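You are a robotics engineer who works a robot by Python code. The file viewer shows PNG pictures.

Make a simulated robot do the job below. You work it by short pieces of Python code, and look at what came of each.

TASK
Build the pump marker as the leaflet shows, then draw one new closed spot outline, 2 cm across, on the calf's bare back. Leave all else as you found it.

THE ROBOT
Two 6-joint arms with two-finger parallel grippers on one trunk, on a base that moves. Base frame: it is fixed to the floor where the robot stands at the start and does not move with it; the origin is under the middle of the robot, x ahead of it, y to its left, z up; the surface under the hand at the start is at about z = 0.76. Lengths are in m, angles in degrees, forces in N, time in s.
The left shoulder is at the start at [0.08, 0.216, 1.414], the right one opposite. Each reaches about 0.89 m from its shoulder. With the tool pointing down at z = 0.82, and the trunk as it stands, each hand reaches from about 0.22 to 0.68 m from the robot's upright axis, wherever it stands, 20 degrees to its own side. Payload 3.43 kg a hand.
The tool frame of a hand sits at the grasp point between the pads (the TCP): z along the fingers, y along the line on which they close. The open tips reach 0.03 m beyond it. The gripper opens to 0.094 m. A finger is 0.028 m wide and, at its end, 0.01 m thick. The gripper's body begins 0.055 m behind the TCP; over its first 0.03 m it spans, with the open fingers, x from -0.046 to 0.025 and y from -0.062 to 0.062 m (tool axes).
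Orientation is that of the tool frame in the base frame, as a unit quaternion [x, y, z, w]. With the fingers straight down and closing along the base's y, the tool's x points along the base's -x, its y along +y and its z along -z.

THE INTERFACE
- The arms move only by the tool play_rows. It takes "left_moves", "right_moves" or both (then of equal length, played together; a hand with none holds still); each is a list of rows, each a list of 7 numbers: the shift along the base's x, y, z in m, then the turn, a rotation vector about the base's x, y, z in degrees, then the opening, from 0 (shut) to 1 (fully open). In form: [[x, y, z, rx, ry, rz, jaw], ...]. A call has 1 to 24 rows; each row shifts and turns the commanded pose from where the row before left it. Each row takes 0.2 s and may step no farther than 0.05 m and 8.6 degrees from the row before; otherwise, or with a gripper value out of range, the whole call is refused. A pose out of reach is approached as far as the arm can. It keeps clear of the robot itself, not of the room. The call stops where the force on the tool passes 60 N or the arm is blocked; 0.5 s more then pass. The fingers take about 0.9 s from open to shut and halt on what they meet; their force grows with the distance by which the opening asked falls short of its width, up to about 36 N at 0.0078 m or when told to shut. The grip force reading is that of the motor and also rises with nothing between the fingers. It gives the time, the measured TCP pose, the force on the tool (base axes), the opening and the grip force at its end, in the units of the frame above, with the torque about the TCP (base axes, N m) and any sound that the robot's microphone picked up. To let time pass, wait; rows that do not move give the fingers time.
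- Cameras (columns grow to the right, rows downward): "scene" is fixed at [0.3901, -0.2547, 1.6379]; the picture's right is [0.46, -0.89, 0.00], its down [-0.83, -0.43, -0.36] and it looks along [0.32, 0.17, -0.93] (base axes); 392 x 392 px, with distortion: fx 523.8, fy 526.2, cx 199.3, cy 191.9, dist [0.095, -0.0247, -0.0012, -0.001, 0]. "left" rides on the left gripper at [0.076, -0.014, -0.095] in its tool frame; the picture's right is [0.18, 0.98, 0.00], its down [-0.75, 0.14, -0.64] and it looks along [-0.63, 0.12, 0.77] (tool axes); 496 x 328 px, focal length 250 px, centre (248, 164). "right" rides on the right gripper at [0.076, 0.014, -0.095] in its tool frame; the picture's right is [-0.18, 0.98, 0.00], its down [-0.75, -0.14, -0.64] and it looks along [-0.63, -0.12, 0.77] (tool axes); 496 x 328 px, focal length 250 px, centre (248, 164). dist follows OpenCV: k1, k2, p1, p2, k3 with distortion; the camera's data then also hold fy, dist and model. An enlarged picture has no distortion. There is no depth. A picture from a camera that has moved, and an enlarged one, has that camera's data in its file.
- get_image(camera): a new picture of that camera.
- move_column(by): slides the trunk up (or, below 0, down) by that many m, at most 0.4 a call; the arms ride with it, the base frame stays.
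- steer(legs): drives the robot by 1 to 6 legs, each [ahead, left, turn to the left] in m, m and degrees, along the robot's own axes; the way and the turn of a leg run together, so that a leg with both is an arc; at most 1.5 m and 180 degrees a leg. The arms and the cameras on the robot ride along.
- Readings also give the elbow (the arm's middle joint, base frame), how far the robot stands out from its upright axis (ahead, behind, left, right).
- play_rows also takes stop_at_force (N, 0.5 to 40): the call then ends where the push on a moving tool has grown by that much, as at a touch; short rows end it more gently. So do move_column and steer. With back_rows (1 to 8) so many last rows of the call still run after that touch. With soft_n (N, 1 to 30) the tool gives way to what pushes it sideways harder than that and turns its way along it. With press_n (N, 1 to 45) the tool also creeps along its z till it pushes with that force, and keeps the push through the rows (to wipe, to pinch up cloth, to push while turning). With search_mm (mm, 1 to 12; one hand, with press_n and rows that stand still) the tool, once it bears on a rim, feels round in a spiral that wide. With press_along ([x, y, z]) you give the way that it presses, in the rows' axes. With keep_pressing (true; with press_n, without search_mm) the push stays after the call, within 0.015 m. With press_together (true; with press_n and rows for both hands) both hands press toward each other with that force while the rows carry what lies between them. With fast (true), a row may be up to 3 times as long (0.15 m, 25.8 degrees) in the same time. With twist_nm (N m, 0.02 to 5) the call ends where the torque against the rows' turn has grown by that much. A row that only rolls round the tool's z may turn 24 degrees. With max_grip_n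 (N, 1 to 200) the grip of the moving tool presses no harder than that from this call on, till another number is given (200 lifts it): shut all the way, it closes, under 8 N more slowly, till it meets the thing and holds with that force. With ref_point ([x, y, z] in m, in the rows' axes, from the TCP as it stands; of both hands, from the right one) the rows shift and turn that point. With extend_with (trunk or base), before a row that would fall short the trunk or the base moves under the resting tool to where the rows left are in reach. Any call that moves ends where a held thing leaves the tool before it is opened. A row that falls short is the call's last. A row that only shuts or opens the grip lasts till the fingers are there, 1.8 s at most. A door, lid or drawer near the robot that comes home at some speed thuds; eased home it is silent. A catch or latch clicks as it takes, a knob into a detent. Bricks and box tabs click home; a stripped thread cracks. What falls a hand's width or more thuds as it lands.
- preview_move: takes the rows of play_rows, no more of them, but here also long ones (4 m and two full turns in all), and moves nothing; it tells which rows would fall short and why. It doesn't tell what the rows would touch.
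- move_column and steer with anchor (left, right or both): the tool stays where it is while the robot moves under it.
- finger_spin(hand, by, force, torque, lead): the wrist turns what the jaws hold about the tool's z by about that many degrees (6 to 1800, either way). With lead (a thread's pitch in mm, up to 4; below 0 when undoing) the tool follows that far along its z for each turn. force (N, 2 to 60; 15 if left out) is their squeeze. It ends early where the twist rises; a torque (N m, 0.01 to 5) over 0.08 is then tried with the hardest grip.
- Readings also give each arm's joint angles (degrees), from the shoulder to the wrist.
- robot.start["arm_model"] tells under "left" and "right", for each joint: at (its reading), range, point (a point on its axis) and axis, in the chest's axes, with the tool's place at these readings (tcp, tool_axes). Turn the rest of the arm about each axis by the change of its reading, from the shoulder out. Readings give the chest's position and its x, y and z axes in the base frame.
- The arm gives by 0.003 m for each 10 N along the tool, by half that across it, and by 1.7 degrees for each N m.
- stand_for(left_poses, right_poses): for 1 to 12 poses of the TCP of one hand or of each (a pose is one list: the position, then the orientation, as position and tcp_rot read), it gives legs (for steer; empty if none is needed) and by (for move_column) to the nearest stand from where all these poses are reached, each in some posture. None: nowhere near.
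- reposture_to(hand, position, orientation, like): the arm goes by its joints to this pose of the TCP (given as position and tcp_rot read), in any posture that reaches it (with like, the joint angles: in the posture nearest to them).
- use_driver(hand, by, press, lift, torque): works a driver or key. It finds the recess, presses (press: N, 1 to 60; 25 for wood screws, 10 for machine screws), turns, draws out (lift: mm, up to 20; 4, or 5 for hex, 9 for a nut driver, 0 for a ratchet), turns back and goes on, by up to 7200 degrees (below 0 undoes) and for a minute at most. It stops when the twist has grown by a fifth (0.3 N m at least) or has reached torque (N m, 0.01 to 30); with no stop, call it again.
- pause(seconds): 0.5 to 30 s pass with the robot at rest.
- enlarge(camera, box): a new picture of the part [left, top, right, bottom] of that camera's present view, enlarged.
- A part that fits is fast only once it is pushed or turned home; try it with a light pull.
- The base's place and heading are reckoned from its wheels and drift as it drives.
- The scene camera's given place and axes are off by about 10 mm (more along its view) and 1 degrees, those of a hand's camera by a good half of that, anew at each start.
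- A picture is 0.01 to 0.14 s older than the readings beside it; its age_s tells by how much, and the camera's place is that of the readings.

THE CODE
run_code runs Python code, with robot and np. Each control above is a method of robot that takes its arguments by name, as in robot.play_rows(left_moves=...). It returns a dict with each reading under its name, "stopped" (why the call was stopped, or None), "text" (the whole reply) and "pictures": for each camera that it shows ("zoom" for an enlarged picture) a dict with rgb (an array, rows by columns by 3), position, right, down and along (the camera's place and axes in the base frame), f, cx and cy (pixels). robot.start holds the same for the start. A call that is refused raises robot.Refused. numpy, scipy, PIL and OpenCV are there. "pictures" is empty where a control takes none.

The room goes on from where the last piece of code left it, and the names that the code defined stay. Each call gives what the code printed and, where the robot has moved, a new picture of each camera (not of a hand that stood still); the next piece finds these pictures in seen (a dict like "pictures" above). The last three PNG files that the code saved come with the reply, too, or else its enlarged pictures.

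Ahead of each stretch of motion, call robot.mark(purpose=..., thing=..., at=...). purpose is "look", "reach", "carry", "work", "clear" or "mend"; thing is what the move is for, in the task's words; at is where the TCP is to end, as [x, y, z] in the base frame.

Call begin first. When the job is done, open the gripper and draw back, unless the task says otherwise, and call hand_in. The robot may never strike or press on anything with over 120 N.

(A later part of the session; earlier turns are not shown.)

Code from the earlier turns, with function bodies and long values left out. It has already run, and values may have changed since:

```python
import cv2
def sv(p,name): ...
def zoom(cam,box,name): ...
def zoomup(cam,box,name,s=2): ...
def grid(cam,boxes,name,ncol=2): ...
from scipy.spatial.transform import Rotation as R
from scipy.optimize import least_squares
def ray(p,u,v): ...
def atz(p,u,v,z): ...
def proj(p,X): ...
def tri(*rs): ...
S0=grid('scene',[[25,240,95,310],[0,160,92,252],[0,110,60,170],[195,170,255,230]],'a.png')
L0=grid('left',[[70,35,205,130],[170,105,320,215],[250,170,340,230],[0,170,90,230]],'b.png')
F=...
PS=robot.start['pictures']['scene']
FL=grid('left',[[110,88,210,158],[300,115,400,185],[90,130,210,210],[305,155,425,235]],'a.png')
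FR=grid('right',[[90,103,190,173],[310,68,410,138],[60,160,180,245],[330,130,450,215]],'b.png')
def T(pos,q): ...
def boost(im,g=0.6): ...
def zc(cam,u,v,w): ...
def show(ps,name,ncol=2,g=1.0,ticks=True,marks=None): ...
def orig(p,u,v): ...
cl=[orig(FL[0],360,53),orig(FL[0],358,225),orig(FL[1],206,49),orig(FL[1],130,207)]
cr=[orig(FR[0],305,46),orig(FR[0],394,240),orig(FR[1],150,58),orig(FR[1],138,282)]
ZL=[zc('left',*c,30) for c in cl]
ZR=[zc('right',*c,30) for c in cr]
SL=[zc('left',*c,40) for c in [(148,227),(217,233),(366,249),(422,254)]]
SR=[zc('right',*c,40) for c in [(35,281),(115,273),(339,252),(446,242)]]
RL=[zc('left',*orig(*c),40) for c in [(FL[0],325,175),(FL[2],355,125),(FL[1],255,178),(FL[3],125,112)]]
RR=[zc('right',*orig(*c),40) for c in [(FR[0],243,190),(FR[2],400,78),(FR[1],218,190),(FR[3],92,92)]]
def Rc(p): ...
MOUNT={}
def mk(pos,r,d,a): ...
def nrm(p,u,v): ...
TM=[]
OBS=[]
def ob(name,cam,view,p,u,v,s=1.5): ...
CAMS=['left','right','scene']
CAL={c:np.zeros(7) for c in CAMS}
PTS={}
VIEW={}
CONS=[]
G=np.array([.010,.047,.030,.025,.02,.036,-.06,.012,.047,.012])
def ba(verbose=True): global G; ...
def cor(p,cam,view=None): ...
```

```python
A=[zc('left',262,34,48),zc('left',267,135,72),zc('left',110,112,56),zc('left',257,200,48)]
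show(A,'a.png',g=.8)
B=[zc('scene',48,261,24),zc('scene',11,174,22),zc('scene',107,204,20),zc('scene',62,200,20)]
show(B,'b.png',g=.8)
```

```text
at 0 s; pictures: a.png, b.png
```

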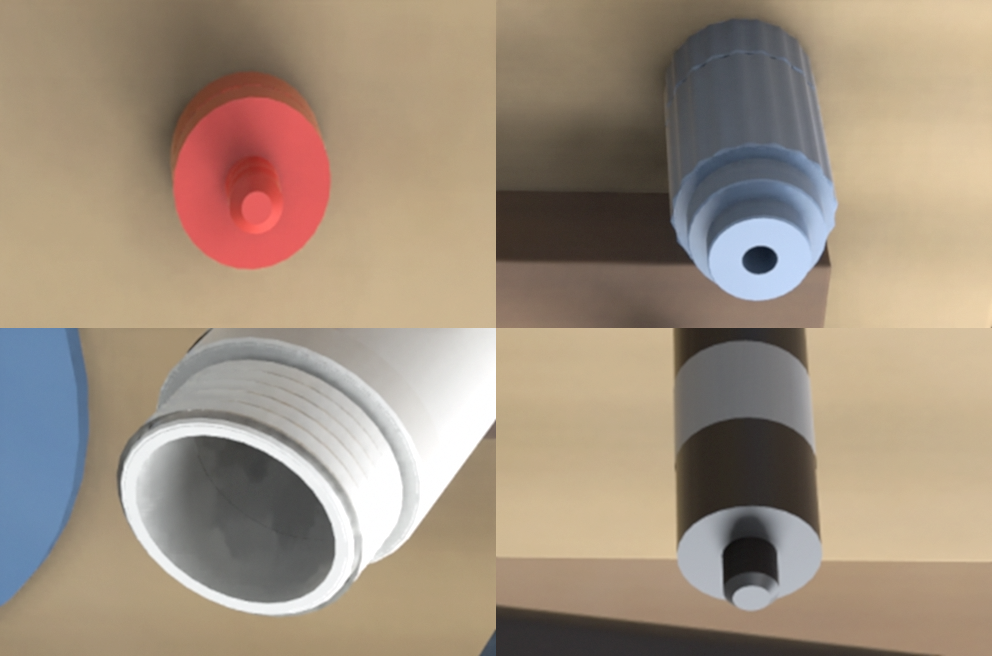

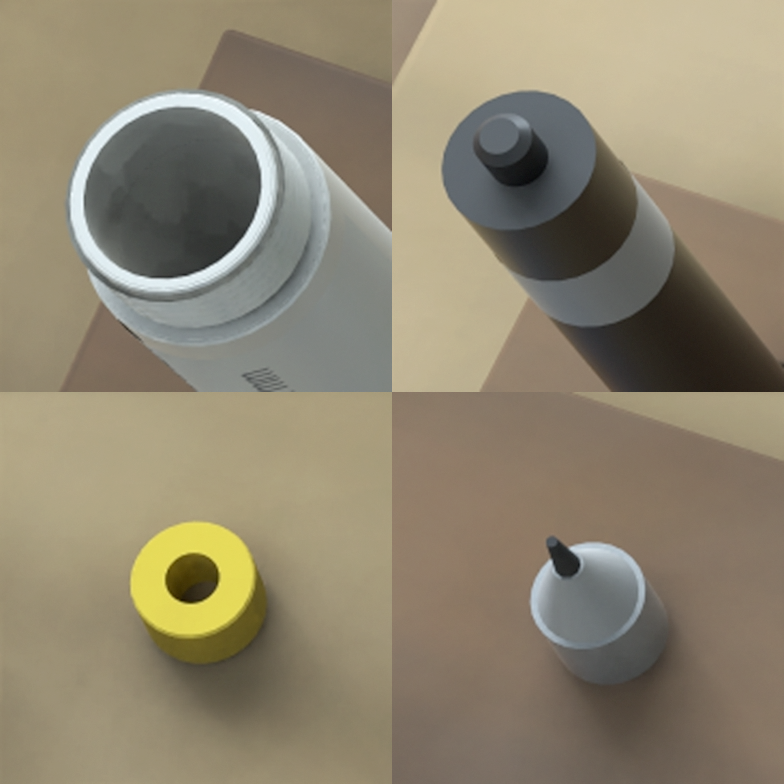

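```python
from scipy.ndimage import map_coordinates,gaussian_filter
def circ(c,r,th): return np.array(c)+r*np.stack([np.cos(th),np.sin(th),0*th],-1)
def fitc(p,u,v,z,r,arc=(0,360),w=8,fixr=False,it=3):
    """p corrected pic; horizontal circle at height z; returns centre, r, edge pixels, rms"""
    c=atz(p,u,v,z); im=gaussian_filter(boost(p['rgb'],.7).astype(float),(1,1,0))
    th=np.radians(np.linspace(*arc,48,endpoint=False))
    for k in range(it):
        P=proj(p,circ(c,r,th));Tn=proj(p,circ(c,r,th+.01))-P;N=np.stack([Tn[:,1],-Tn[:,0]],1);N/=np.linalg.norm(N,axis=1)[:,None]
        ww=max(w/(k+1),2.5);s=np.arange(-ww,ww+.01,.25);E=[]
        for a,n in zip(P,N):
            q=a+s[:,None]*n
            if q.min()<0 or q[:,0].max()>im.shape[1]-1 or q[:,1].max()>im.shape[0]-1: continue
            pr=np.stack([map_coordinates(im[...,ch],[q[:,1],q[:,0]],order=1) for ch in range(3)],1)
            g=gaussian_filter(np.linalg.norm(np.gradient(pr,axis=0),axis=1),2);i=g.argmax()
            if 0<i<len(s)-1 and g[i]>.3:E.append(q[i])
        E=np.array(E);W=np.array([atz(p,*e,z)[:2] for e in E]);px=np.linalg.norm(c-p['position'])/p['f']
        f=lambda x:(np.linalg.norm(W-x[:2],axis=1)-(r if fixr else x[2]))/px
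        so=least_squares(f,[c[0],c[1],r],loss='cauchy',f_scale=.7,x_scale=.001);c=np.r_[so.x[:2],z]
        if not fixr:r=so.x[2]
    good=np.abs(so.fun)<1.5
    return c,r,E[good],(round(float(np.sqrt(np.mean(so.fun[good]**2))),2),int(good.sum()))
def onaxis(p,u,v,xy):
    o,d=ray(p,u,v);t=((np.array(xy[:2])-o[:2])@d[:2])/(d[:2]@d[:2]);return o+t*d
Ac=[cor(p,'left') for p in A];Bc=[cor(p,'scene') for p in B]
for n,p,u,v,z,r in [('red',Ac[0],251,183,.774,.007),('collartop',Ac[1],264,259,.82,.008),('collarhole',Ac[1],264,259,.82,.0027),('collarbig',Ac[1],257,213,.81,.014),('barrel in',Ac[2],236,191,.867,.008),('cart',Ac[3],254,225,.861,.007),
  ('barrel in',Bc[0],173,192,.867,.0085),('barrel out',Bc[0],173,194,.867,.0105),('cart',Bc[1],127,160,.861,.007),('yel',Bc[2],192,186,.772,.006),('yel in',Bc[2],192,186,.772,.0026),('nib',Bc[3],195,204,.80,.0055)]:
    c,r,E,q=fitc(p,u,v,z,r,w=12);print(n,c,round(2*r,4),q,proj(p,c))
c=fitc(Ac[0],251,183,.774,.007)[0];print('red tip',onaxis(Ac[0],256,209,c),'red bottom',onaxis(Ac[0],247,153,c))
c=atz(Ac[1],264,259,.82);print('collar bottom',onaxis(Ac[1],242,84,c),'shoulder',onaxis(Ac[1],257,213,c))
c=atz(Bc[2],192,186,.772);print('yel bottom',onaxis(Bc[2],207,212,c))
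c=atz(Bc[3],195,204,.80);print('nib bottom',onaxis(Bc[3],220,240,c),'tip',onaxis(Bc[3],160,149,c),onaxis(Bc[3],175,171,c))
c=atz(Ac[3],254,225,.861);print('cart tip',onaxis(Ac[3],255,269,c))
c=atz(Bc[0],173,192,.867);print('barrel shoulder',onaxis(Bc[0],207,227,c))
s=cor(S0[1],'scene');print('rack',[atz(s,*q,.787) for q in [(361,150),(312,260),(0,156),(118,111),(100,149),(62,137)]])
s=cor(S0[0],'scene');print('holder',[atz(s,*q,.791) for q in [(139,58),(323,118),(243,311),(53,246),(252,153),(213,241),(126,211)]])
s=cor(PS,'scene');print('disc',atz(s,142,290,.765),atz(s,179,290,.765),'calf',atz(s,143,209,.79),atz(s,122,209,.78),atz(s,166,204,.81),'leaflet',atz(s,135,137,.757),atz(s,355,203,.757),'board',atz(s,171,375,.763),'tray',atz(s,358,285,.78))
```

```text
red [0.4051 0.1719 0.774 ] 0.0152 (0.21, 48) [251.5216 184.2817]
collartop [0.5078 0.2004 0.82  ] 0.0168 (0.27, 45) [263.418  259.5428]
collarhole [0.5078 0.2004 0.82  ] 0.0057 (0.14, 48) [263.3678 259.6831]
collarbig [0.5056 0.1997 0.81  ] 0.0275 (0.69, 21) [258.2568 213.2163]
barrel in [0.4649 0.0533 0.867 ] 0.0171 (0.21, 48) [236.0184 193.1954]
cart [0.5594 0.1961 0.861 ] 0.016 (0.31, 41) [253.104  226.6319]
barrel in [0.4645 0.0541 0.867 ] 0.0171 (0.14, 48) [171.98   191.9007]
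barrel out [0.4646 0.0539 0.867 ] 0.0199 (0.52, 42) [173.2801 192.4909]
cart [0.5592 0.1971 0.861 ] 0.016 (0.29, 45) [126.4821 159.7705]
yel [0.6098 0.0556 0.772 ] 0.014 (0.55, 41) [192.0814 186.7376]
yel in [0.6099 0.0557 0.772 ] 0.0061 (0.17, 48) [191.8123 185.8287]
nib [0.5717 0.1167 0.8   ] 0.0126 (0.18, 44) [195.3414 203.1607]
red tip [0.4051 0.1719 0.7834] red bottom [0.405  0.1721 0.7614]
collar bottom [0.5077 0.2003 0.7642] shoulder [0.5078 0.2002 0.8068]
yel bottom [0.6102 0.0555 0.7634]
nib bottom [0.5717 0.1167 0.7889] tip [0.5717 0.1167 0.8161] [0.5718 0.1166 0.8096]
cart tip [0.5592 0.196  0.8672]
barrel shoulder [0.4644 0.054  0.8542]
rack [array([0.6019, 0.0913, 0.787 ]), array([0.552, 0.083, 0.787]), array([0.5303, 0.2216, 0.787 ]), array([0.5696, 0.1901, 0.787 ]), array([0.5521, 0.1869, 0.787 ]), array([0.5492, 0.2039, 0.787 ])]
holder [array([0.4894, 0.0883, 0.791 ]), array([0.4994, 0.0297, 0.791 ]), array([0.4402, 0.0192, 0.791 ]), array([0.4303, 0.0787, 0.791 ]), array([0.4807, 0.0425, 0.791 ]), array([0.4533, 0.0382, 0.791 ]), array([0.4489, 0.0657, 0.791 ])]
disc [ 0.506  -0.0777  0.765 ] [ 0.5349 -0.133   0.765 ] calf [ 0.6254 -0.013   0.79  ] [0.6109 0.0224 0.78  ] [ 0.646  -0.0488  0.81  ] leaflet [0.7542 0.0829 0.757 ] [ 0.8233 -0.3382  0.757 ] board [ 0.4123 -0.1857  0.763 ] tray [ 0.6787 -0.3927  0.78  ]
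at 0 s; pictures: none, as the robot has not moved
```

```python
ST=dict(robot.start)
def pose(h): return np.array(ST[h+'_position']),R.from_quat(ST[h+'_tcp_rot'])
DOWN=R.from_quat([0,1,0,0])
def yaw(a): return R.from_euler('z',a,degrees=True)*DOWN
def prev(h,wps):
    p,r=pose(h);rows=[]
    for P,Rr in wps:
        rows.append([*(np.array(P)-p),*(Rr*r.inv()).as_rotvec(degrees=True),0.5]);p,r=np.array(P),Rr
    return robot.preview_move(**{h+'_moves':[[float(x) for x in r] for r in rows]})
for w in ([0.559,0.196,0.88],[0.559,0.196,0.96],[0.4645,0.054,1.0],[0.4645,0.054,0.96],[0.61,0.056,0.795],[0.405,0.172,0.795]):
    print(w,prev('left',[(w,DOWN)])['text'])
print(robot.stand_for(left_poses=[[0.4645,0.054,1.02,0,1,0,0],[0.61,0.056,0.795,0,1,0,0],[0.405,0.172,0.795,0,1,0,0]]))
```

```text
[0.559, 0.196, 0.88] every row is in reach
[0.559, 0.196, 0.96] every row is in reach
[0.4645, 0.054, 1.0] left hand would fall short: row 1 (row 1: joint 5 at its end (1 is at the shoulder); short by 0.121 m and 0.0 degrees; the last pose is in reach with the trunk moved by 0.05 m; with extend_with the robot looks for a place from which the rows are in reach)
[0.4645, 0.054, 0.96] every row is in reach
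[0.61, 0.056, 0.795] left hand would fall short: row 1 (row 1: the arm is stretched; short by 0.009 m and 0.0 degrees; the last pose is in reach with the trunk moved by -0.15 m; with extend_with the robot looks for a place from which the rows are in reach)
[0.405, 0.172, 0.795] every row is in reach
{'stopped': None, 'text': 'legs: None\nby: None', 'legs': None, 'by': None, 'pictures': {}}
at 0 s; pictures: scene
```

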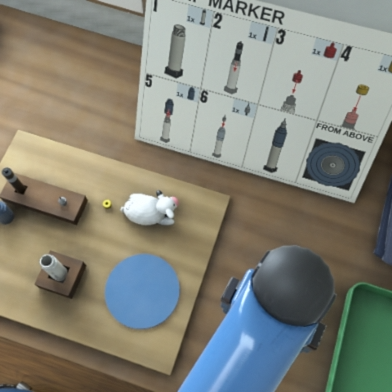

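```python
JAW={'left':1.0,'right':1.0}
CMD={h:pose(h) for h in ('left','right')}
def upd(r,h=None,pr=True):
    ST.update({k:v for k,v in r.items()})
    if pr:
        for hh in ([h] if h else ['left','right']):
            print(hh,'t',r.get('time_s'),'pos',r.get(hh+'_position'),'q',r.get(hh+'_tcp_rot'),'F',r.get(hh+'_contact_force'),'T',r.get(hh+'_wrist_torque'),'w',r.get(hh+'_width'),'g',r.get(hh+'_grip_force'),'chest',r.get('chest position'),'stopped',r['stopped'])
    return r
def play(h,rows,pr=True,**kw):
    rows=[[float(x) for x in r] for r in rows]
    r=robot.play_rows(**{h+'_moves':rows},**kw);JAW[h]=rows[-1][6];upd(r,h,pr)
    p,q=CMD[h]
    for w in rows: p=p+w[:3];q=R.from_rotvec(w[3:6],degrees=True)*q
    CMD[h]=(p,q)
    if r['stopped'] or 'press_n' in kw or 'soft_n' in kw or 'ref_point' in kw: CMD[h]=pose(h)
    if 'short' in r['text']: print(r['text'])
    return r
def path(h,wps,Rt=None,jaw=None,step=.03,astep=7.,n=None,smooth=.02,start=None):
    p0,r0=start or CMD[h];Rt=r0 if Rt is None else Rt;j0=JAW[h];jaw=j0 if jaw is None else jaw
    P=np.array([p0]+[np.array(w,float) for w in wps]);Q=[P[0]]
    for i in range(1,len(P)-1):
        a,b=P[i-1]-P[i],P[i+1]-P[i];la,lb=np.linalg.norm(a),np.linalg.norm(b);d=min(smooth,la/2,lb/2)
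        A_,B_=P[i]+a/la*d,P[i]+b/lb*d
        Q+=[(1-t)**2*A_+2*t*(1-t)*P[i]+t*t*B_ for t in np.linspace(0,1,8)]
    Q=np.array(Q+[P[-1]]);s=np.r_[0,np.cumsum(np.linalg.norm(np.diff(Q,axis=0),axis=1)+1e-9)]
    rv=(Rt*r0.inv()).as_rotvec(degrees=True)
    n=n or int(max(2,np.ceil(1.3*s[-1]/step),np.ceil(1.3*np.linalg.norm(rv)/astep)))
    t=np.linspace(0,1,n+1);u=.45*t+.55*(3*t*t-2*t**3)
    X=np.stack([np.interp(u*s[-1],s,Q[:,k]) for k in range(3)],1)
    return [[*(X[i+1]-X[i]),*(rv*(u[i+1]-u[i])),j0+(jaw-j0)*min(1,t[i+1]*1.3)] for i in range(n)]
def go(h,wps,Rt=None,jaw=None,step=.03,astep=7.,n=None,smooth=.02,**kw):
    rows=path(h,wps,Rt,jaw,step,astep,n,smooth)
    for i in range(0,len(rows),24):
        r=play(h,rows[i:i+24],**kw)
        if r['stopped']:break
    return r
def column(by,**kw):
    r=robot.move_column(by=by,**kw);upd(r)
    for h in CMD:
        if kw.get('anchor') not in (h,'both'): CMD[h]=(CMD[h][0]+[0,0,by],CMD[h][1])
    return r
tgt=[0.5593,0.1963,0.912]
robot.mark(purpose='reach',thing='ink cartridge of the pump marker',at=[0.5593,0.1963,0.88])
r=go('left',[tgt],DOWN,jaw=0.4)
print(r['text']);print(r['pictures'].keys())
```

```text
left t 1.7 pos [0.5589, 0.1965, 0.9119] q [0.0, 1.0, 0.001, -0.001] F [0.3, -0.5, 0.5] T [-0.01, 0.03, 0.01] w 0.0378 g 0.0 chest [0.0001, -0.0001, 1.4148] stopped None
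time_s: 1.7
left_position: [0.5589, 0.1965, 0.9119]
left_tcp_rot: [0.0, 1.0, 0.001, -0.001]
left_contact_force: [0.3, -0.5, 0.5]
left_wrist_torque: [-0.01, 0.03, 0.01]
left_width: 0.0378
left_grip_force: 0.0
left_joint angles: [-2.4, 20.5, 0.0, 81.5, -0.2, -101.9, 2.3]
left_elbow: [0.2396, 0.2091, 1.0881]
right_position: [0.5247, -0.2723, 0.947]
right_tcp_rot: [0.0, 1.0, 0.0, 0.0]
right_contact_force: [1.0, 0.3, 0.4]
right_wrist_torque: [0.01, -0.08, 0.02]
right_width: 0.0939
right_grip_force: 0.0
right_joint angles: [7.4, 16.4, 0.0, 93.9, 0.0, -110.2, -7.4]
right_elbow: [0.2184, -0.2289, 1.0769]
left joints allow a turn about the tool's z of: [170.0, -170.0]
trunk travel left (down, up): [-0.746, 0.094]
robot x, y, heading: [-0.0002, -0.0003, -0.0]
stands out: [0.606, 0.332, 0.304, 0.335]
chest position: [0.0001, -0.0001, 1.4148]
chest axes: [[1.0, 0.0, -0.0004], [0.0, 1.0, 0.0], [0.0004, 0.0, 1.0]]
dict_keys([])
at 2 s; pictures: scene, left
```

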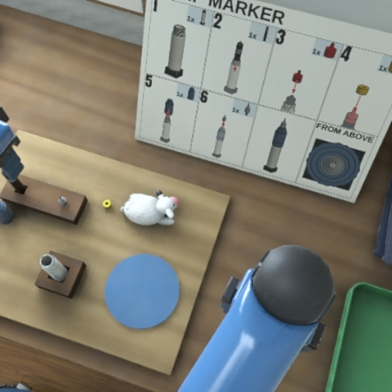

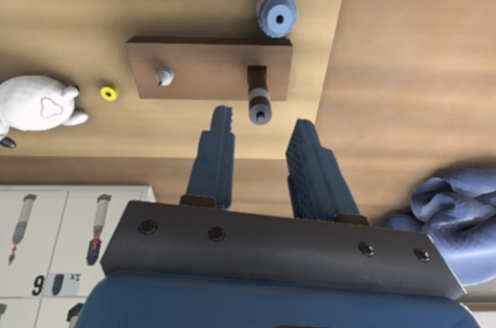

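```python
def zat(cam,X,w,view=None):
    p=cor(seen[cam],cam) if cam=='scene' else cor(robot.get_image(camera=cam)['pictures'][cam],cam,view)
    if cam=='scene':
        d=np.array(X)-p['position'];n=np.array([d@p['right'],d@p['down']])/(d@p['along']);r2=n@n;n=n*(1+.095*r2-.0247*r2*r2);uv=[p['cx']+p['f']*n[0],p['cy']+p['fy']*n[1]]
    else: uv=proj(p,X)
    return zc(cam,float(uv[0]),float(uv[1]),w)
OBS[:]=[o for o in OBS if o[0] not in('barrel','cart','nib')]
ob('barrel','left','L0',A[2],236,193.2);ob('barrel','scene','S',B[0],172,191.9)
ob('cartface','left','L0',A[3],253.1,226.6);ob('cartface','scene','S',B[1],126.5,159.8)
ob('collar','left','L0',A[1],263.4,259.6);ob('ring','scene','S',B[2],191.8,185.8)
ob('nibrim','scene','S',B[3],195.3,203.2);ob('nib','scene','S',B[3],160,149,3);ob('nib','left','L0',L0[1],92,216)
X1=[[.5593,.1963,.861],[.5078,.2004,.82],[.6099,.0557,.772],[.5717,.1167,.805],[.6622,.2841,.7625],[.552,.083,.787]]
C=[zat('left',x,56) for x in X1];Cc=[cor(p,'left') for p in C]
show(C,'a.png',g=.8,marks=[proj(p,x) for p,x in zip(Cc,X1)])
```

```text
at 2 s; pictures: a.png
```

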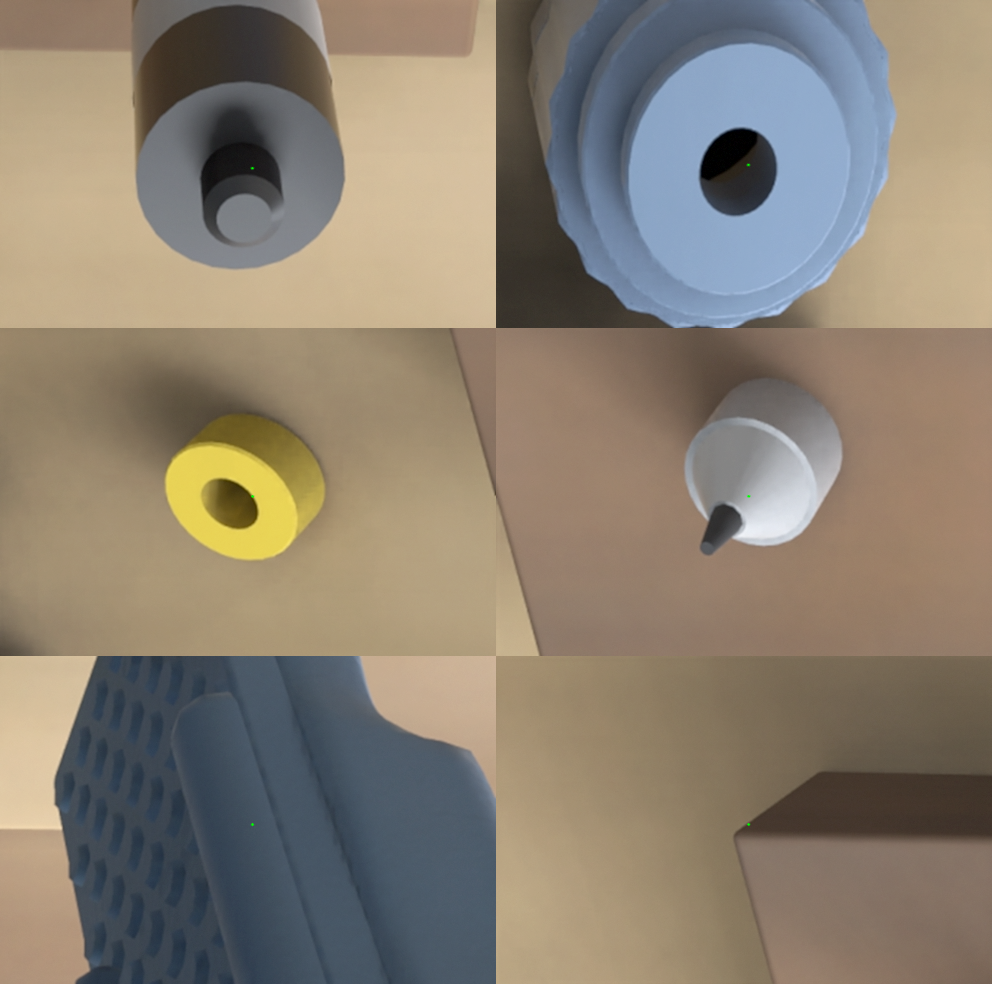

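```python
def obc(name,cam,view,p,u,v,z,r,**kw):
    pc=cor(p,cam);c,r,E,q=fitc(pc,u,v,z,r,**kw);uv=proj(pc,c);print(name,c,round(2*r,4),q,uv);ob(name,cam,view,p,*uv,s=1.0);return c
obc('cartface','left','L1',C[0],240,175,.861,.008)
obc('collar','left','L1',C[1],242,171,.82,.0029)
obc('ring','left','L1',C[2],230,175,.772,.003)
obc('nibrim','left','L1',C[3],255,153,.80,.0063)
ob('nib','left','L1',C[3],211,220);ob('rack--','left','L1',C[5],238,180);ob('rack--','scene','S',S0[1],312,260)
ob('rack--b','left','L1',C[5],325,115);ob('rack--b','scene','S',S0[1],324,278)
CONS[:]=[lambda p:[(p['b++'][2]-p['b+-'][2])/.0005,(p['b++'][2]-p['hold--b'][2])/.001,(p['b++'][2]-p['rack--b'][2])/.001]]
ba()
CALF=[('left','L1',zc('left',45,112,110)),('scene','S',zc('scene',149,209,66))]
show([c[2] for c in CALF],'a.png')
```

```text
cartface [0.5603 0.1956 0.861 ] 0.0161 (0.24, 46) [239.7622 177.8752]
collar [0.5084 0.1998 0.82  ] 0.0059 (0.14, 48) [241.7934 172.089 ]
ring [0.6113 0.053  0.772 ] 0.0061 (0.1, 48) [229.2321 175.4741]
nibrim [0.5725 0.1157 0.8   ] 0.0126 (0.17, 42) [254.6979 154.3281]
cost 6.497248022813987
left [-0.0081 -0.0009 -0.0095  0.0014  0.0014  0.0058  0.    ] [0.0003 0.0006 0.0017 0.0034 0.0016 0.0009 0.0018]
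right [ 0.0002  0.0017  0.0128 -0.0024  0.0049 -0.0027 -0.    ] [0.0001 0.0006 0.0014 0.0035 0.0011 0.0007 0.0018]
scene [ 0.0008 -0.0055 -0.0084  0.0225 -0.0077 -0.0031 -0.0006] [0.0055 0.004  0.0058 0.0045 0.0056 0.0024 0.0039]
G [ 0.0136  0.0472  0.03    0.0244  0.0213  0.0388 -0.0628  0.0109  0.0467  0.0034]
b++ [0.6626 0.2834 0.7631] [0.0022 0.0012 0.0028]
b+- [ 0.7297 -0.1336  0.7632] [0.0027 0.0023 0.0028]
barrel [0.4657 0.0525 0.8664] [0.0011 0.0009 0.0021]
cartface [0.5601 0.1958 0.8611] [0.0015 0.0006 0.0022]
collar [0.5083 0.2    0.82  ] [0.0011 0.0006 0.0022]
hold-+ [0.4313 0.0777 0.7899] [0.0011 0.0008 0.0026]
hold-- [0.4413 0.0181 0.7892] [0.0011 0.0012 0.0026]
hold--b [0.4409 0.0183 0.7628] [0.0012 0.0012 0.0027]
nib [0.5728 0.1158 0.8152] [0.0015 0.0007 0.0023]
nibrim [0.5727 0.1158 0.7993] [0.0015 0.0007 0.0023]
rack+- [0.603  0.0904 0.7865] [0.0019 0.0009 0.0028]
rack-- [0.5533 0.0818 0.7868] [0.0014 0.0009 0.0025]
rack--b [0.5529 0.0821 0.7633] [0.0015 0.001  0.0027]
ring [0.6105 0.054  0.7734] [0.0017 0.0011 0.0024]
L0 [ 0.0001 -0.0002  0.0001 -0.0003 -0.0002 -0.0005]
L1 [-0.0001  0.0002 -0.0001  0.0004  0.0002  0.0002]
at 2 s; pictures: a.png
```

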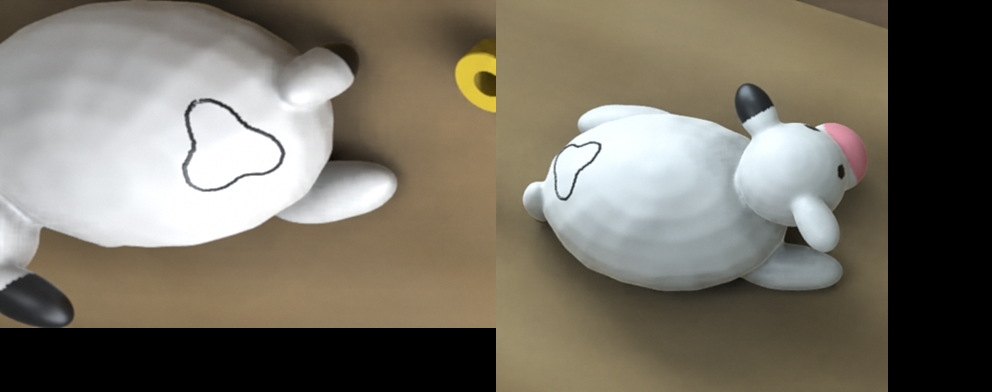

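```python
r=go('left',[[0.5602,0.1957,0.880]],step=.015)
r=play('left',[[0,0,0,0,0,0,0]],max_grip_n=20)
def toolcam(p,cam):
    q=dict(p);M=MOUNT[cam];q['position']=M[:3,3];q['right'],q['down'],q['along']=M[:3,:3].T;return cor(q,cam)
def zt(cam,X,w):
    p=toolcam({'f':250.,'cx':248.,'cy':164.},cam);uv=proj(p,X);return zc(cam,float(uv[0]),float(uv[1]),w)
D=[zt('left',[0,0,.019],60),zt('left',[0,0,.05],150)]
print(fitc(toolcam(D[0],'left'),*proj(toolcam(D[0],'left'),[0,0,.019]),.019,.008,w=14)[::1][0:2])
show(D,'a.png',g=.7,marks=[proj(toolcam(p,'left'),[[0,0,.019],[0,0,.013]]) for p in D])
```

```text
left t 2.8 pos [0.5604, 0.1955, 0.8813] q [0.0, 1.0, 0.001, 0.0] F [0.2, -0.1, -0.1] T [-0.04, 0.0, -0.03] w 0.0378 g 0.0 chest [-0.0, -0.0001, 1.4148] stopped None
left t 4.5 pos [0.5603, 0.1958, 0.8811] q [0.0, 1.0, 0.001, -0.001] F [-0.5, 0.3, 1.5] T [0.03, 0.05, 0.03] w 0.0145 g 18.7 chest [-0.0001, -0.0002, 1.4148] stopped None
(array([-0.0002,  0.0003,  0.019 ]), np.float64(0.008250567282817015))
at 5 s; pictures: scene, left, a.png
```

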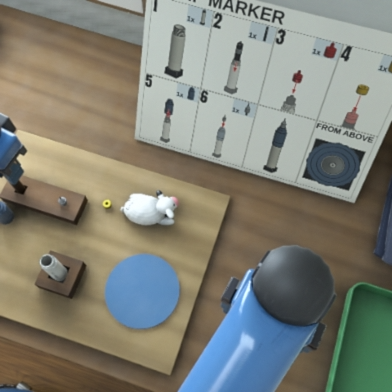

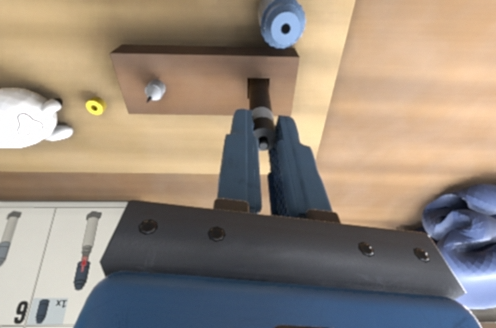

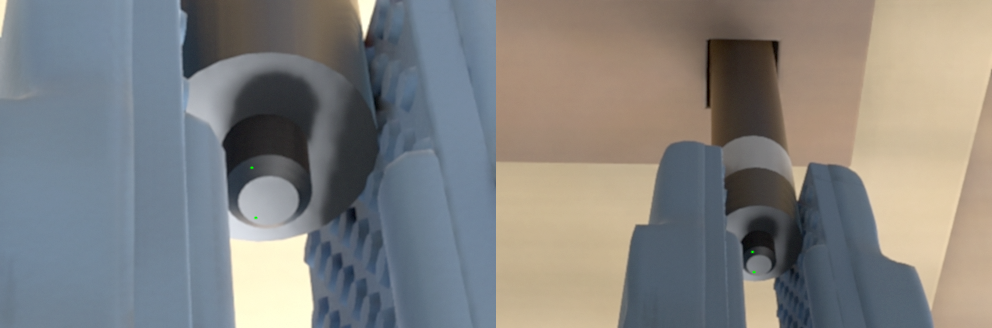

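```python
CALF.append(('left','L2',zc('left',45,118,110)))
robot.mark(purpose='carry',thing='ink cartridge of the pump marker',at=[0.4657,0.0525,0.90])
column(0.06)
r=go('left',[[0.545,0.173,0.995],[0.4655,0.0522,0.995]],smooth=.04)
D=[zt('left',[0,0,.019],60),zt('left',[0,0,.09],90),zat('left',PTS['barrel'],60),zt('left',[0,0,.15],160)]
show(D,'a.png',g=.7,marks=[proj(toolcam(D[0],'left'),[[0,0,.02],[0,0,.014]]),None,proj(cor(D[2],'left'),PTS['barrel']),None])
```

```text
left t 5.8 pos [0.5594, 0.1952, 0.9395] q [0.0, 1.0, 0.001, -0.001] F [-0.1, 0.1, 0.1] T [0.01, 0.04, 0.01] w 0.0145 g 18.9 chest [-0.0004, 0.0, 1.4742] stopped None
right t 5.8 pos [0.5241, -0.2725, 1.0064] q [0.0, 1.0, 0.0, -0.001] F [0.4, 0.0, -0.1] T [-0.02, 0.0, 0.0] w 0.0939 g 0.0 chest [-0.0004, 0.0, 1.4742] stopped None
left t 8.0 pos [0.4656, 0.0521, 0.997] q [0.0, 1.0, 0.001, 0.0] F [0.3, -0.1, 0.2] T [0.03, -0.02, 0.01] w 0.0145 g 18.8 chest [-0.0009, -0.0002, 1.4743] stopped None
at 8 s; pictures: scene, right, left, a.png
```

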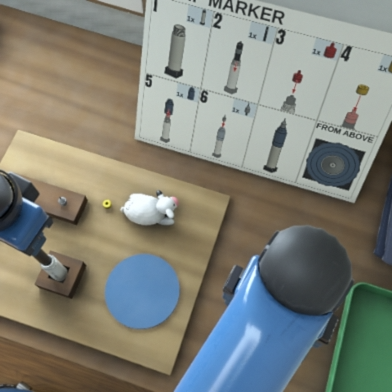

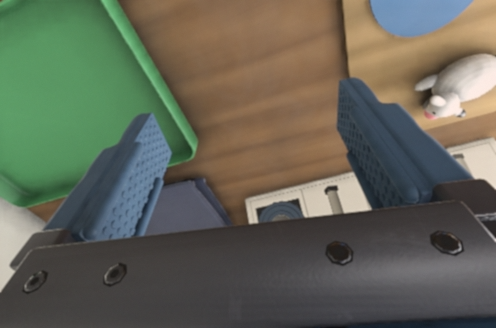

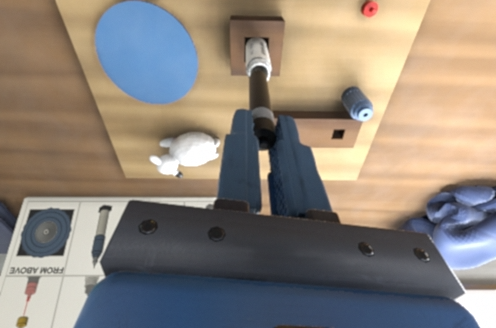

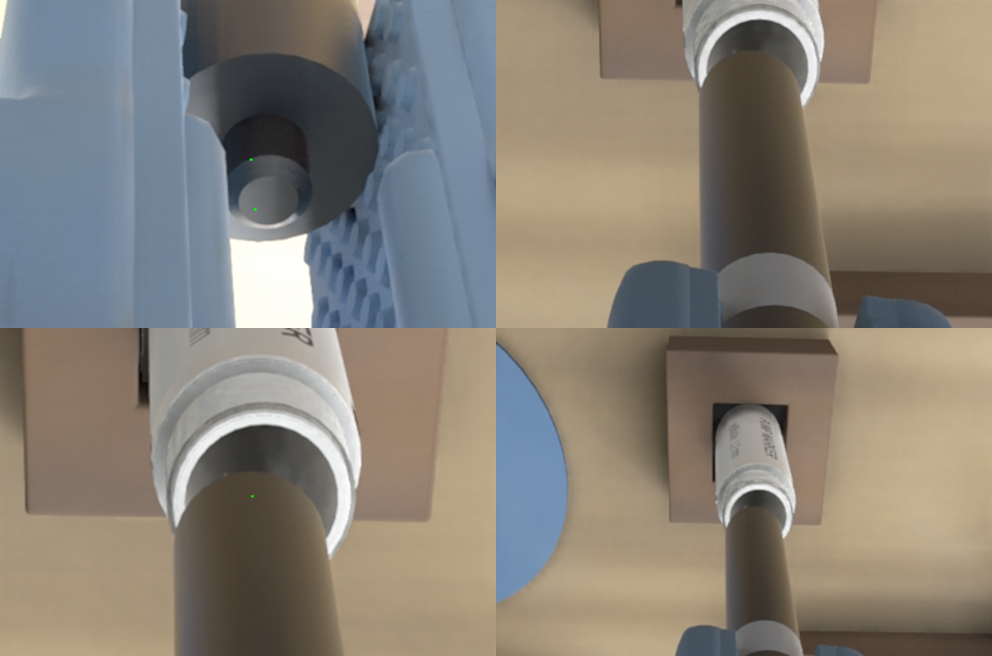

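```python
X2=[[.405,.172,.774],PTS['collar'],PTS['b++'],PTS['b+-'],PTS['hold--'],PTS['hold-+']]
C=[zat('left',x,48) for x in X2];Cc=[cor(p,'left') for p in C]
show(C,'a.png',g=.8,marks=[proj(p,x) for p,x in zip(Cc,X2)])
CALF.append(('left','L3',zc('left',186,153,90)));CALF.append(('right','R1',zc('right',450,88,110)))
E=[zat('scene',PTS['barrel']+[0,0,.01],30),zat('scene',PTS['barrel']+[0,0,.05],70),zat('right',PTS['b+-'],48),CALF[-1][2]]
show(E,'b.png',g=.7,marks=[proj(cor(E[0],'scene'),PTS['barrel']),proj(cor(E[1],'scene'),[PTS['barrel']+[0,0,z] for z in (0,.02,.05,.08,.11)]),proj(cor(E[2],'right'),PTS['b+-']),None])
```

```text
at 8 s; pictures: a.png, b.png
```

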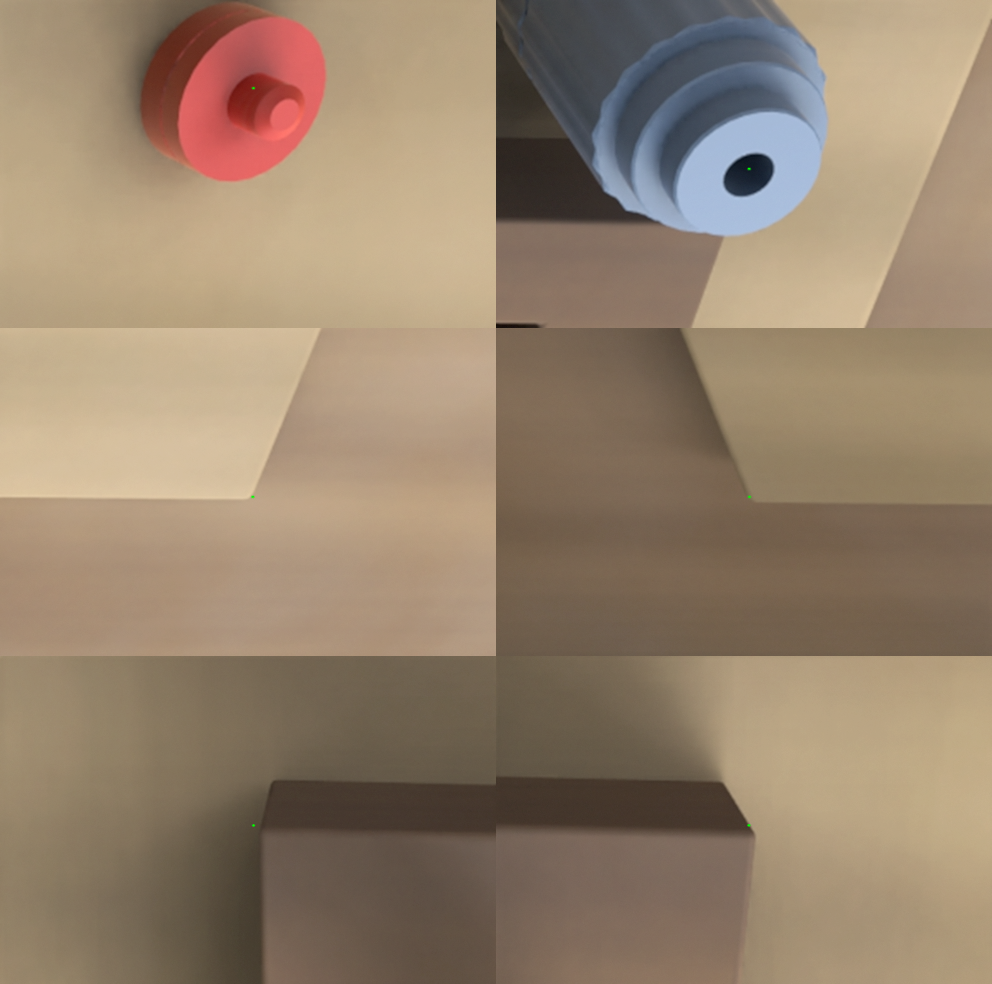

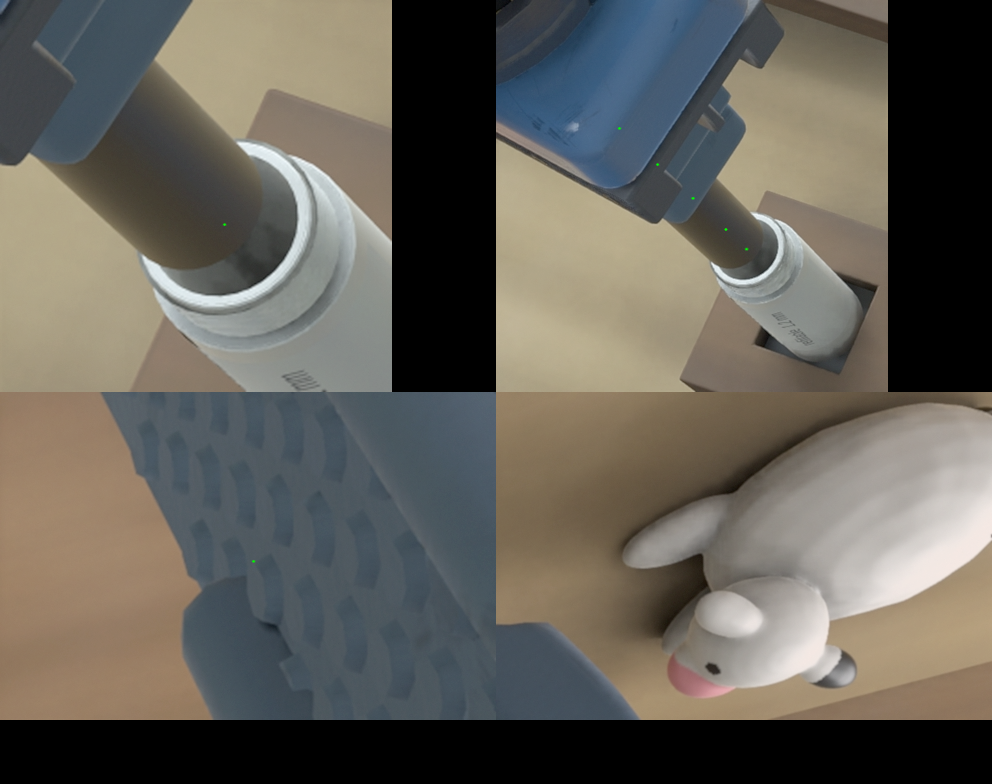

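```python
ob('red','left','L0',A[0],251.5,184.3)
obc('red','left','L3',C[0],252,97,.774,.0076)
obc('collar','left','L3',C[1],253,174,.82,.0029)
ob('b++','left','L3',C[2],251,171,3);ob('b+-','left','L3',C[3],255,174,3);ob('hold--','left','L3',C[4],261,174,3);ob('hold--b','left','L3',C[4],272,124,3);ob('hold-+','left','L3',C[5],259,175,3)
obc('barrel','left','L3',D[2],262,175,.8664,.00855,arc=(95,275))
ba()
pl=cor(D[2],'left','L3');ps=cor(E[0],'scene')
fl=fitc(pl,250,215,.885,.008,arc=(115,270),fixr=True);fs=fitc(ps,186,194,.885,.008,arc=(180,335),fixr=True)
bl=fitc(pl,262,175,PTS['barrel'][2],.00855,arc=(95,275),fixr=True);bs=fitc(ps,224,224,PTS['barrel'][2],.00855,arc=(170,345),fixr=True)
print(fl[0],fl[3],fs[0],fs[3],bl[0],bl[3],bs[0],bs[3])
cb=tri(ray(pl,*proj(pl,fl[0])),ray(ps,*proj(ps,fs[0])));bb=tri(ray(pl,*proj(pl,bl[0])),ray(ps,*proj(ps,bs[0])))
print(cb,bb,bb[0]-cb[0])
show([D[2],E[0]],'a.png',g=.7,marks=[np.r_[fl[2],bl[2]],np.r_[fs[2],bs[2]]])
```

```text
red [0.4061 0.1724 0.774 ] 0.0152 (0.18, 48) [251.1306 100.2439]
collar [0.5091 0.2004 0.82  ] 0.0058 (0.1, 48) [252.2118 174.6587]
barrel [0.4662 0.0536 0.8664] 0.0171 (0.13, 48) [260.9271 174.1834]
cost 8.955585050756174
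left [-0.0082 -0.0009 -0.0095  0.0014  0.0018  0.0057 -0.0003] [0.0002 0.0006 0.0017 0.0031 0.0015 0.0008 0.0018]
right [ 0.0002  0.0017  0.0128 -0.0023  0.0047 -0.0026 -0.0001] [0.0001 0.0006 0.0014 0.0033 0.0011 0.0007 0.0018]
scene [-0.0051 -0.0054 -0.006   0.0228 -0.0035 -0.0035 -0.0007] [0.0033 0.0031 0.0047 0.0038 0.0039 0.0021 0.0039]
G [ 0.0136  0.0472  0.03    0.0244  0.0213  0.0388 -0.0627  0.0109  0.0467  0.0033]
b++ [0.6614 0.2826 0.7649] [0.0017 0.0011 0.0022]
b+- [ 0.7283 -0.1319  0.7651] [0.002  0.0014 0.0023]
barrel [0.4651 0.0534 0.8682] [0.001  0.0005 0.0017]
cartface [0.5591 0.1956 0.8627] [0.0012 0.0006 0.0018]
collar [0.5081 0.1998 0.8212] [0.0011 0.0006 0.0019]
hold-+ [0.4311 0.0782 0.792 ] [0.0011 0.0005 0.0021]
hold-- [0.441  0.0191 0.7913] [0.0011 0.0007 0.0021]
hold--b [0.4407 0.0191 0.7648] [0.0011 0.0007 0.0022]
nib [0.572  0.1163 0.8167] [0.0012 0.0006 0.0019]
nibrim [0.5719 0.1163 0.8008] [0.0012 0.0006 0.0019]
rack+- [0.602  0.0909 0.7883] [0.0016 0.0008 0.0023]
rack-- [0.5527 0.0825 0.7884] [0.0012 0.0007 0.0021]
rack--b [0.5524 0.0828 0.765 ] [0.0013 0.0007 0.0022]
red [0.4055 0.1715 0.7763] [0.001  0.0006 0.0021]
ring [0.6096 0.0548 0.7749] [0.0014 0.0007 0.002 ]
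L0 [ 0.0005 -0.0001  0.0003 -0.0005 -0.0006 -0.0006]
L1 [-0.0002  0.0003 -0.0003  0.0003  0.0003 -0.    ]
L3 [-0.0003 -0.0002 -0.0001  0.0006  0.0003  0.0005]
[0.4642 0.0513 0.885 ] (0.33, 47) [0.4641 0.0517 0.885 ] (0.46, 46) [0.4652 0.0534 0.8682] (0.26, 48) [0.4652 0.0535 0.8682] (0.23, 48)
(array([0.4639, 0.0512, 0.886 ]), [0.0001, 0.0001]) (array([0.4652, 0.0534, 0.8684]), [0.0, 0.0]) [ 0.0013  0.0022 -0.0176]
at 8 s; pictures: a.png
```

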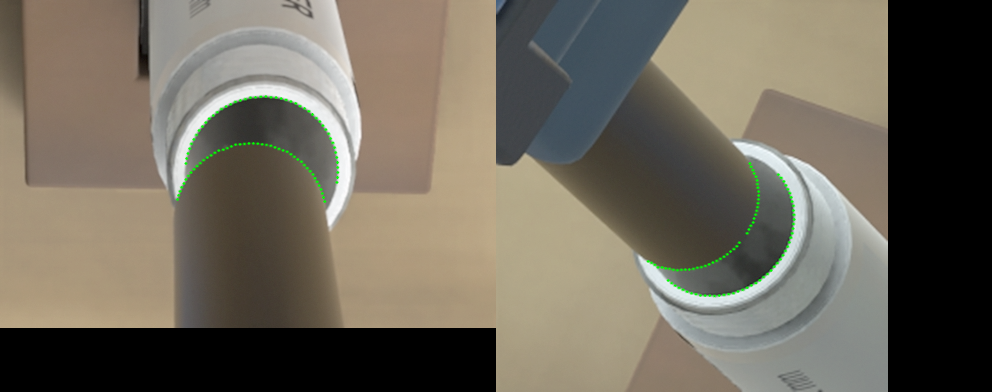

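```python
def rel(h,d,**kw): return go(h,[CMD[h][0]+np.array(d)],**kw)
r=rel('left',[.0013,.0022,-.0145],n=3)
def two(X,r,arcl=(115,270),arcs=(180,335),pics=None,w=8):
    pl,ps=cor(pics[0],'left'),cor(pics[1],'scene')
    fl=fitc(pl,*proj(pl,X),X[2],r,arc=arcl,fixr=True,w=w);fs=fitc(ps,*proj(ps,X),X[2],r,arc=arcs,fixr=True,w=w)
    t=tri(ray(pl,*proj(pl,fl[0])),ray(ps,*proj(ps,fs[0])));print(t,fl[0],fl[3],fs[0],fs[3]);return t[0],fl[2],fs[2]
P2=[zat('left',PTS['barrel'],60),zat('scene',PTS['barrel'],26)]
a=two(PTS['barrel']+[0,0,.003],.008,pics=P2);b=two(PTS['barrel'],.00855,pics=P2,arcl=(130,250),arcs=(200,310))
print(b[0]-a[0]);show(P2+P2,'a.png',g=.7,marks=[None,None,np.r_[a[1],b[1]],np.r_[a[2],b[2]]])
```

```text
left t 9.0 pos [0.4666, 0.0549, 0.9818] q [0.0, 1.0, 0.001, -0.001] F [0.0, -0.1, -0.7] T [0.02, -0.01, 0.02] w 0.0145 g 18.8 chest [-0.0005, 0.0, 1.4742] stopped None
(array([0.4659, 0.0539, 0.8694]), [0.0001, 0.0001]) [0.4652 0.0536 0.8712] (0.66, 35) [0.4657 0.0532 0.8712] (0.67, 20)
(array([0.4651, 0.0536, 0.867 ]), [0.0003, 0.0003]) [0.4644 0.0533 0.8682] (0.64, 28) [0.4651 0.0534 0.8682] (0.15, 48)
[-0.0008 -0.0003 -0.0024]
at 9 s; pictures: scene, left, a.png
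```

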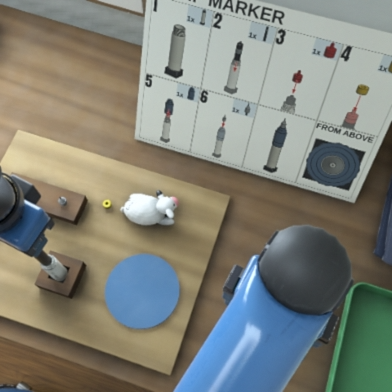

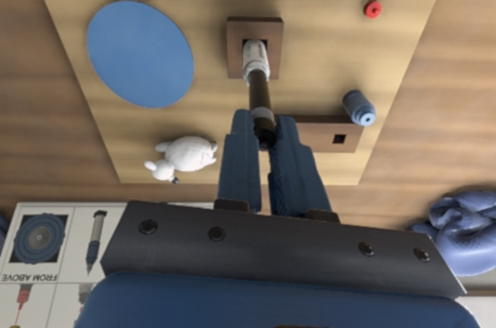

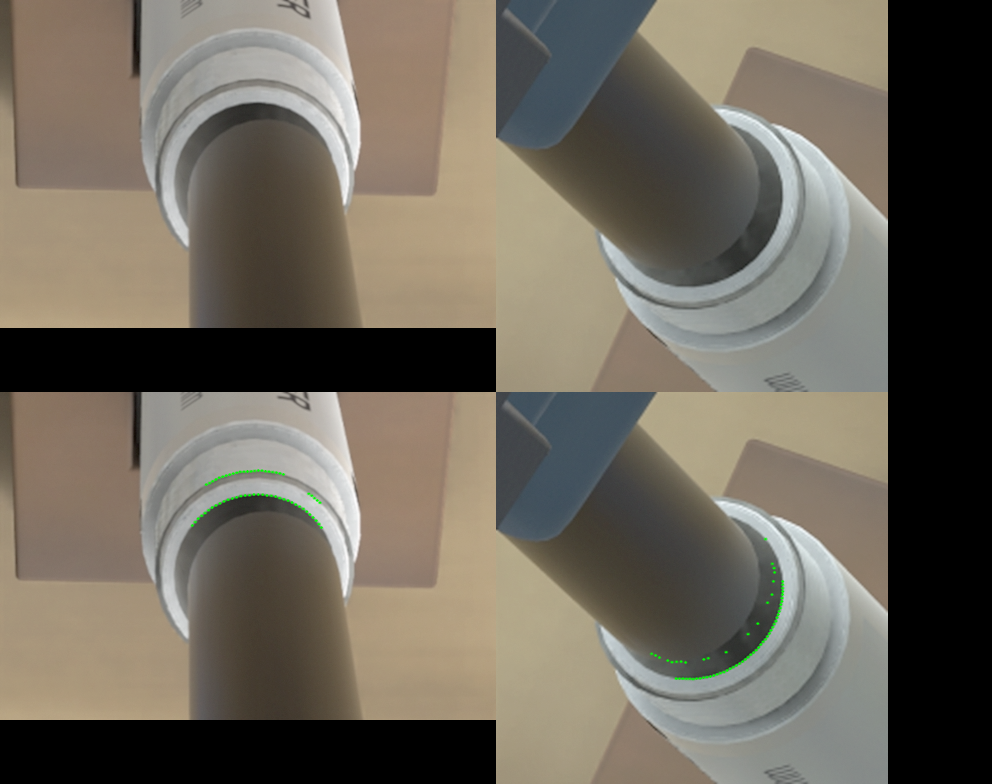

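```python
def two(pics,uvl,uvs,z,r,arcl=(115,270),arcs=(180,335),w=5):
    pl,ps=cor(pics[0],'left'),cor(pics[1],'scene')
    fl=fitc(pl,*uvl,z,r,arc=arcl,fixr=True,w=w);fs=fitc(ps,*uvs,z,r,arc=arcs,fixr=True,w=w)
    t=tri(ray(pl,*proj(pl,fl[0])),ray(ps,*proj(ps,fs[0])));print(t,fl[0],fl[3],fs[0],fs[3]);return t[0],fl[2],fs[2]
a=two(P2,(266,193),(184,188),.871,.008);b=two(P2,(257,181),(200,200),.8682,.00855,arcl=(120,260),arcs=(190,320))
print(b[0]-a[0]);show(P2,'a.png',g=.7,marks=[np.r_[a[1],b[1]],np.r_[a[2],b[2]]])
```

```text
(array([0.4653, 0.0541, 0.8736]), [0.0007, 0.0007]) [0.4668 0.055  0.871 ] (0.2, 43) [0.465  0.0546 0.871 ] (0.29, 39)
(array([0.4655, 0.0533, 0.8699]), [0.0008, 0.0008]) [0.4668 0.0541 0.8682] (0.15, 48) [0.4651 0.0534 0.8682] (0.16, 48)
[ 0.0003 -0.0008 -0.0037]
at 9 s; pictures: a.png
```

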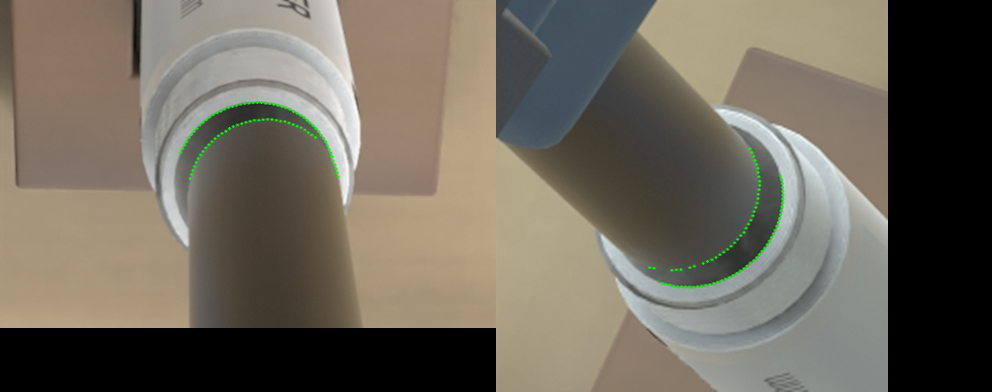

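```python
r=play('left',[[.0002,-.0008,-.001,0,0,0,0],[0,0,-.002,0,0,0,0],[0,0,-.002,0,0,0,0],[0,0,-.003,0,0,0,0]]+[[-.00005,-.00009,-.005,0,0,0,0]]*13,stop_at_force=5)
print(r['text'][:300])
```

```text
left t 12.8 pos [0.4654, 0.0524, 0.9088] q [0.0, 1.0, 0.001, -0.001] F [0.3, -0.2, -1.1] T [0.0, 0.0, -0.02] w 0.0145 g 19.3 chest [-0.0006, -0.0001, 1.4743] stopped None
time_s: 12.8
left_position: [0.4654, 0.0524, 0.9088]
left_tcp_rot: [0.0, 1.0, 0.001, -0.001]
left_contact_force: [0.3, -0.2, -1.1]
left_wrist_torque: [0.0, 0.0, -0.02]
left_width: 0.0145
left_grip_force: 19.3
left_joint angles: [-23.0, 9.9, 0.0, 85.0, -0.2, -94.9, 22.9]
left_elbow: [0.1681, 0.1768,
at 13 s; pictures: scene, left
```

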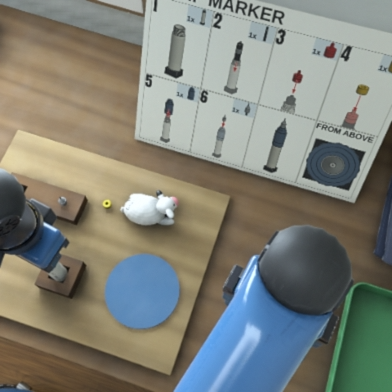

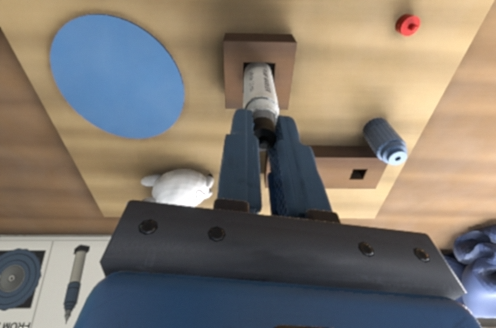

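```python
def snd(r):
    for l in r['text'].split('\n'):
        if not any(l.startswith(k) for k in ('time_s','left_','right_','trunk','robot x','stands','chest')): print('>>',l)
r=play('left',[[0,0,-.0015,0,0,0,0]]*7,stop_at_force=6);snd(r)
D=[zt('left',[0,0,.03],90),zat('scene',PTS['barrel'],40)];show(D,'a.png',g=.7)
```

```text
left t 14.7 pos [0.4646, 0.0528, 0.902] q [0.0, 1.0, 0.002, -0.001] F [0.2, 0.1, 0.9] T [0.02, -0.01, 0.01] w 0.0145 g 18.6 chest [-0.0007, -0.0001, 1.4742] stopped stopped in row 7 (left hand): the force on the tool changed by as much as was asked; the commanded pose now lies on the row's line, as far along as the tool got
>> left joints allow a turn about the tool's z of: [190.0, -150.0]
>> stopped in row 7 (left hand): the force on the tool changed by as much as was asked; the commanded pose now lies on the row's line, as far along as the tool got
at 15 s; pictures: scene, left, a.png
```

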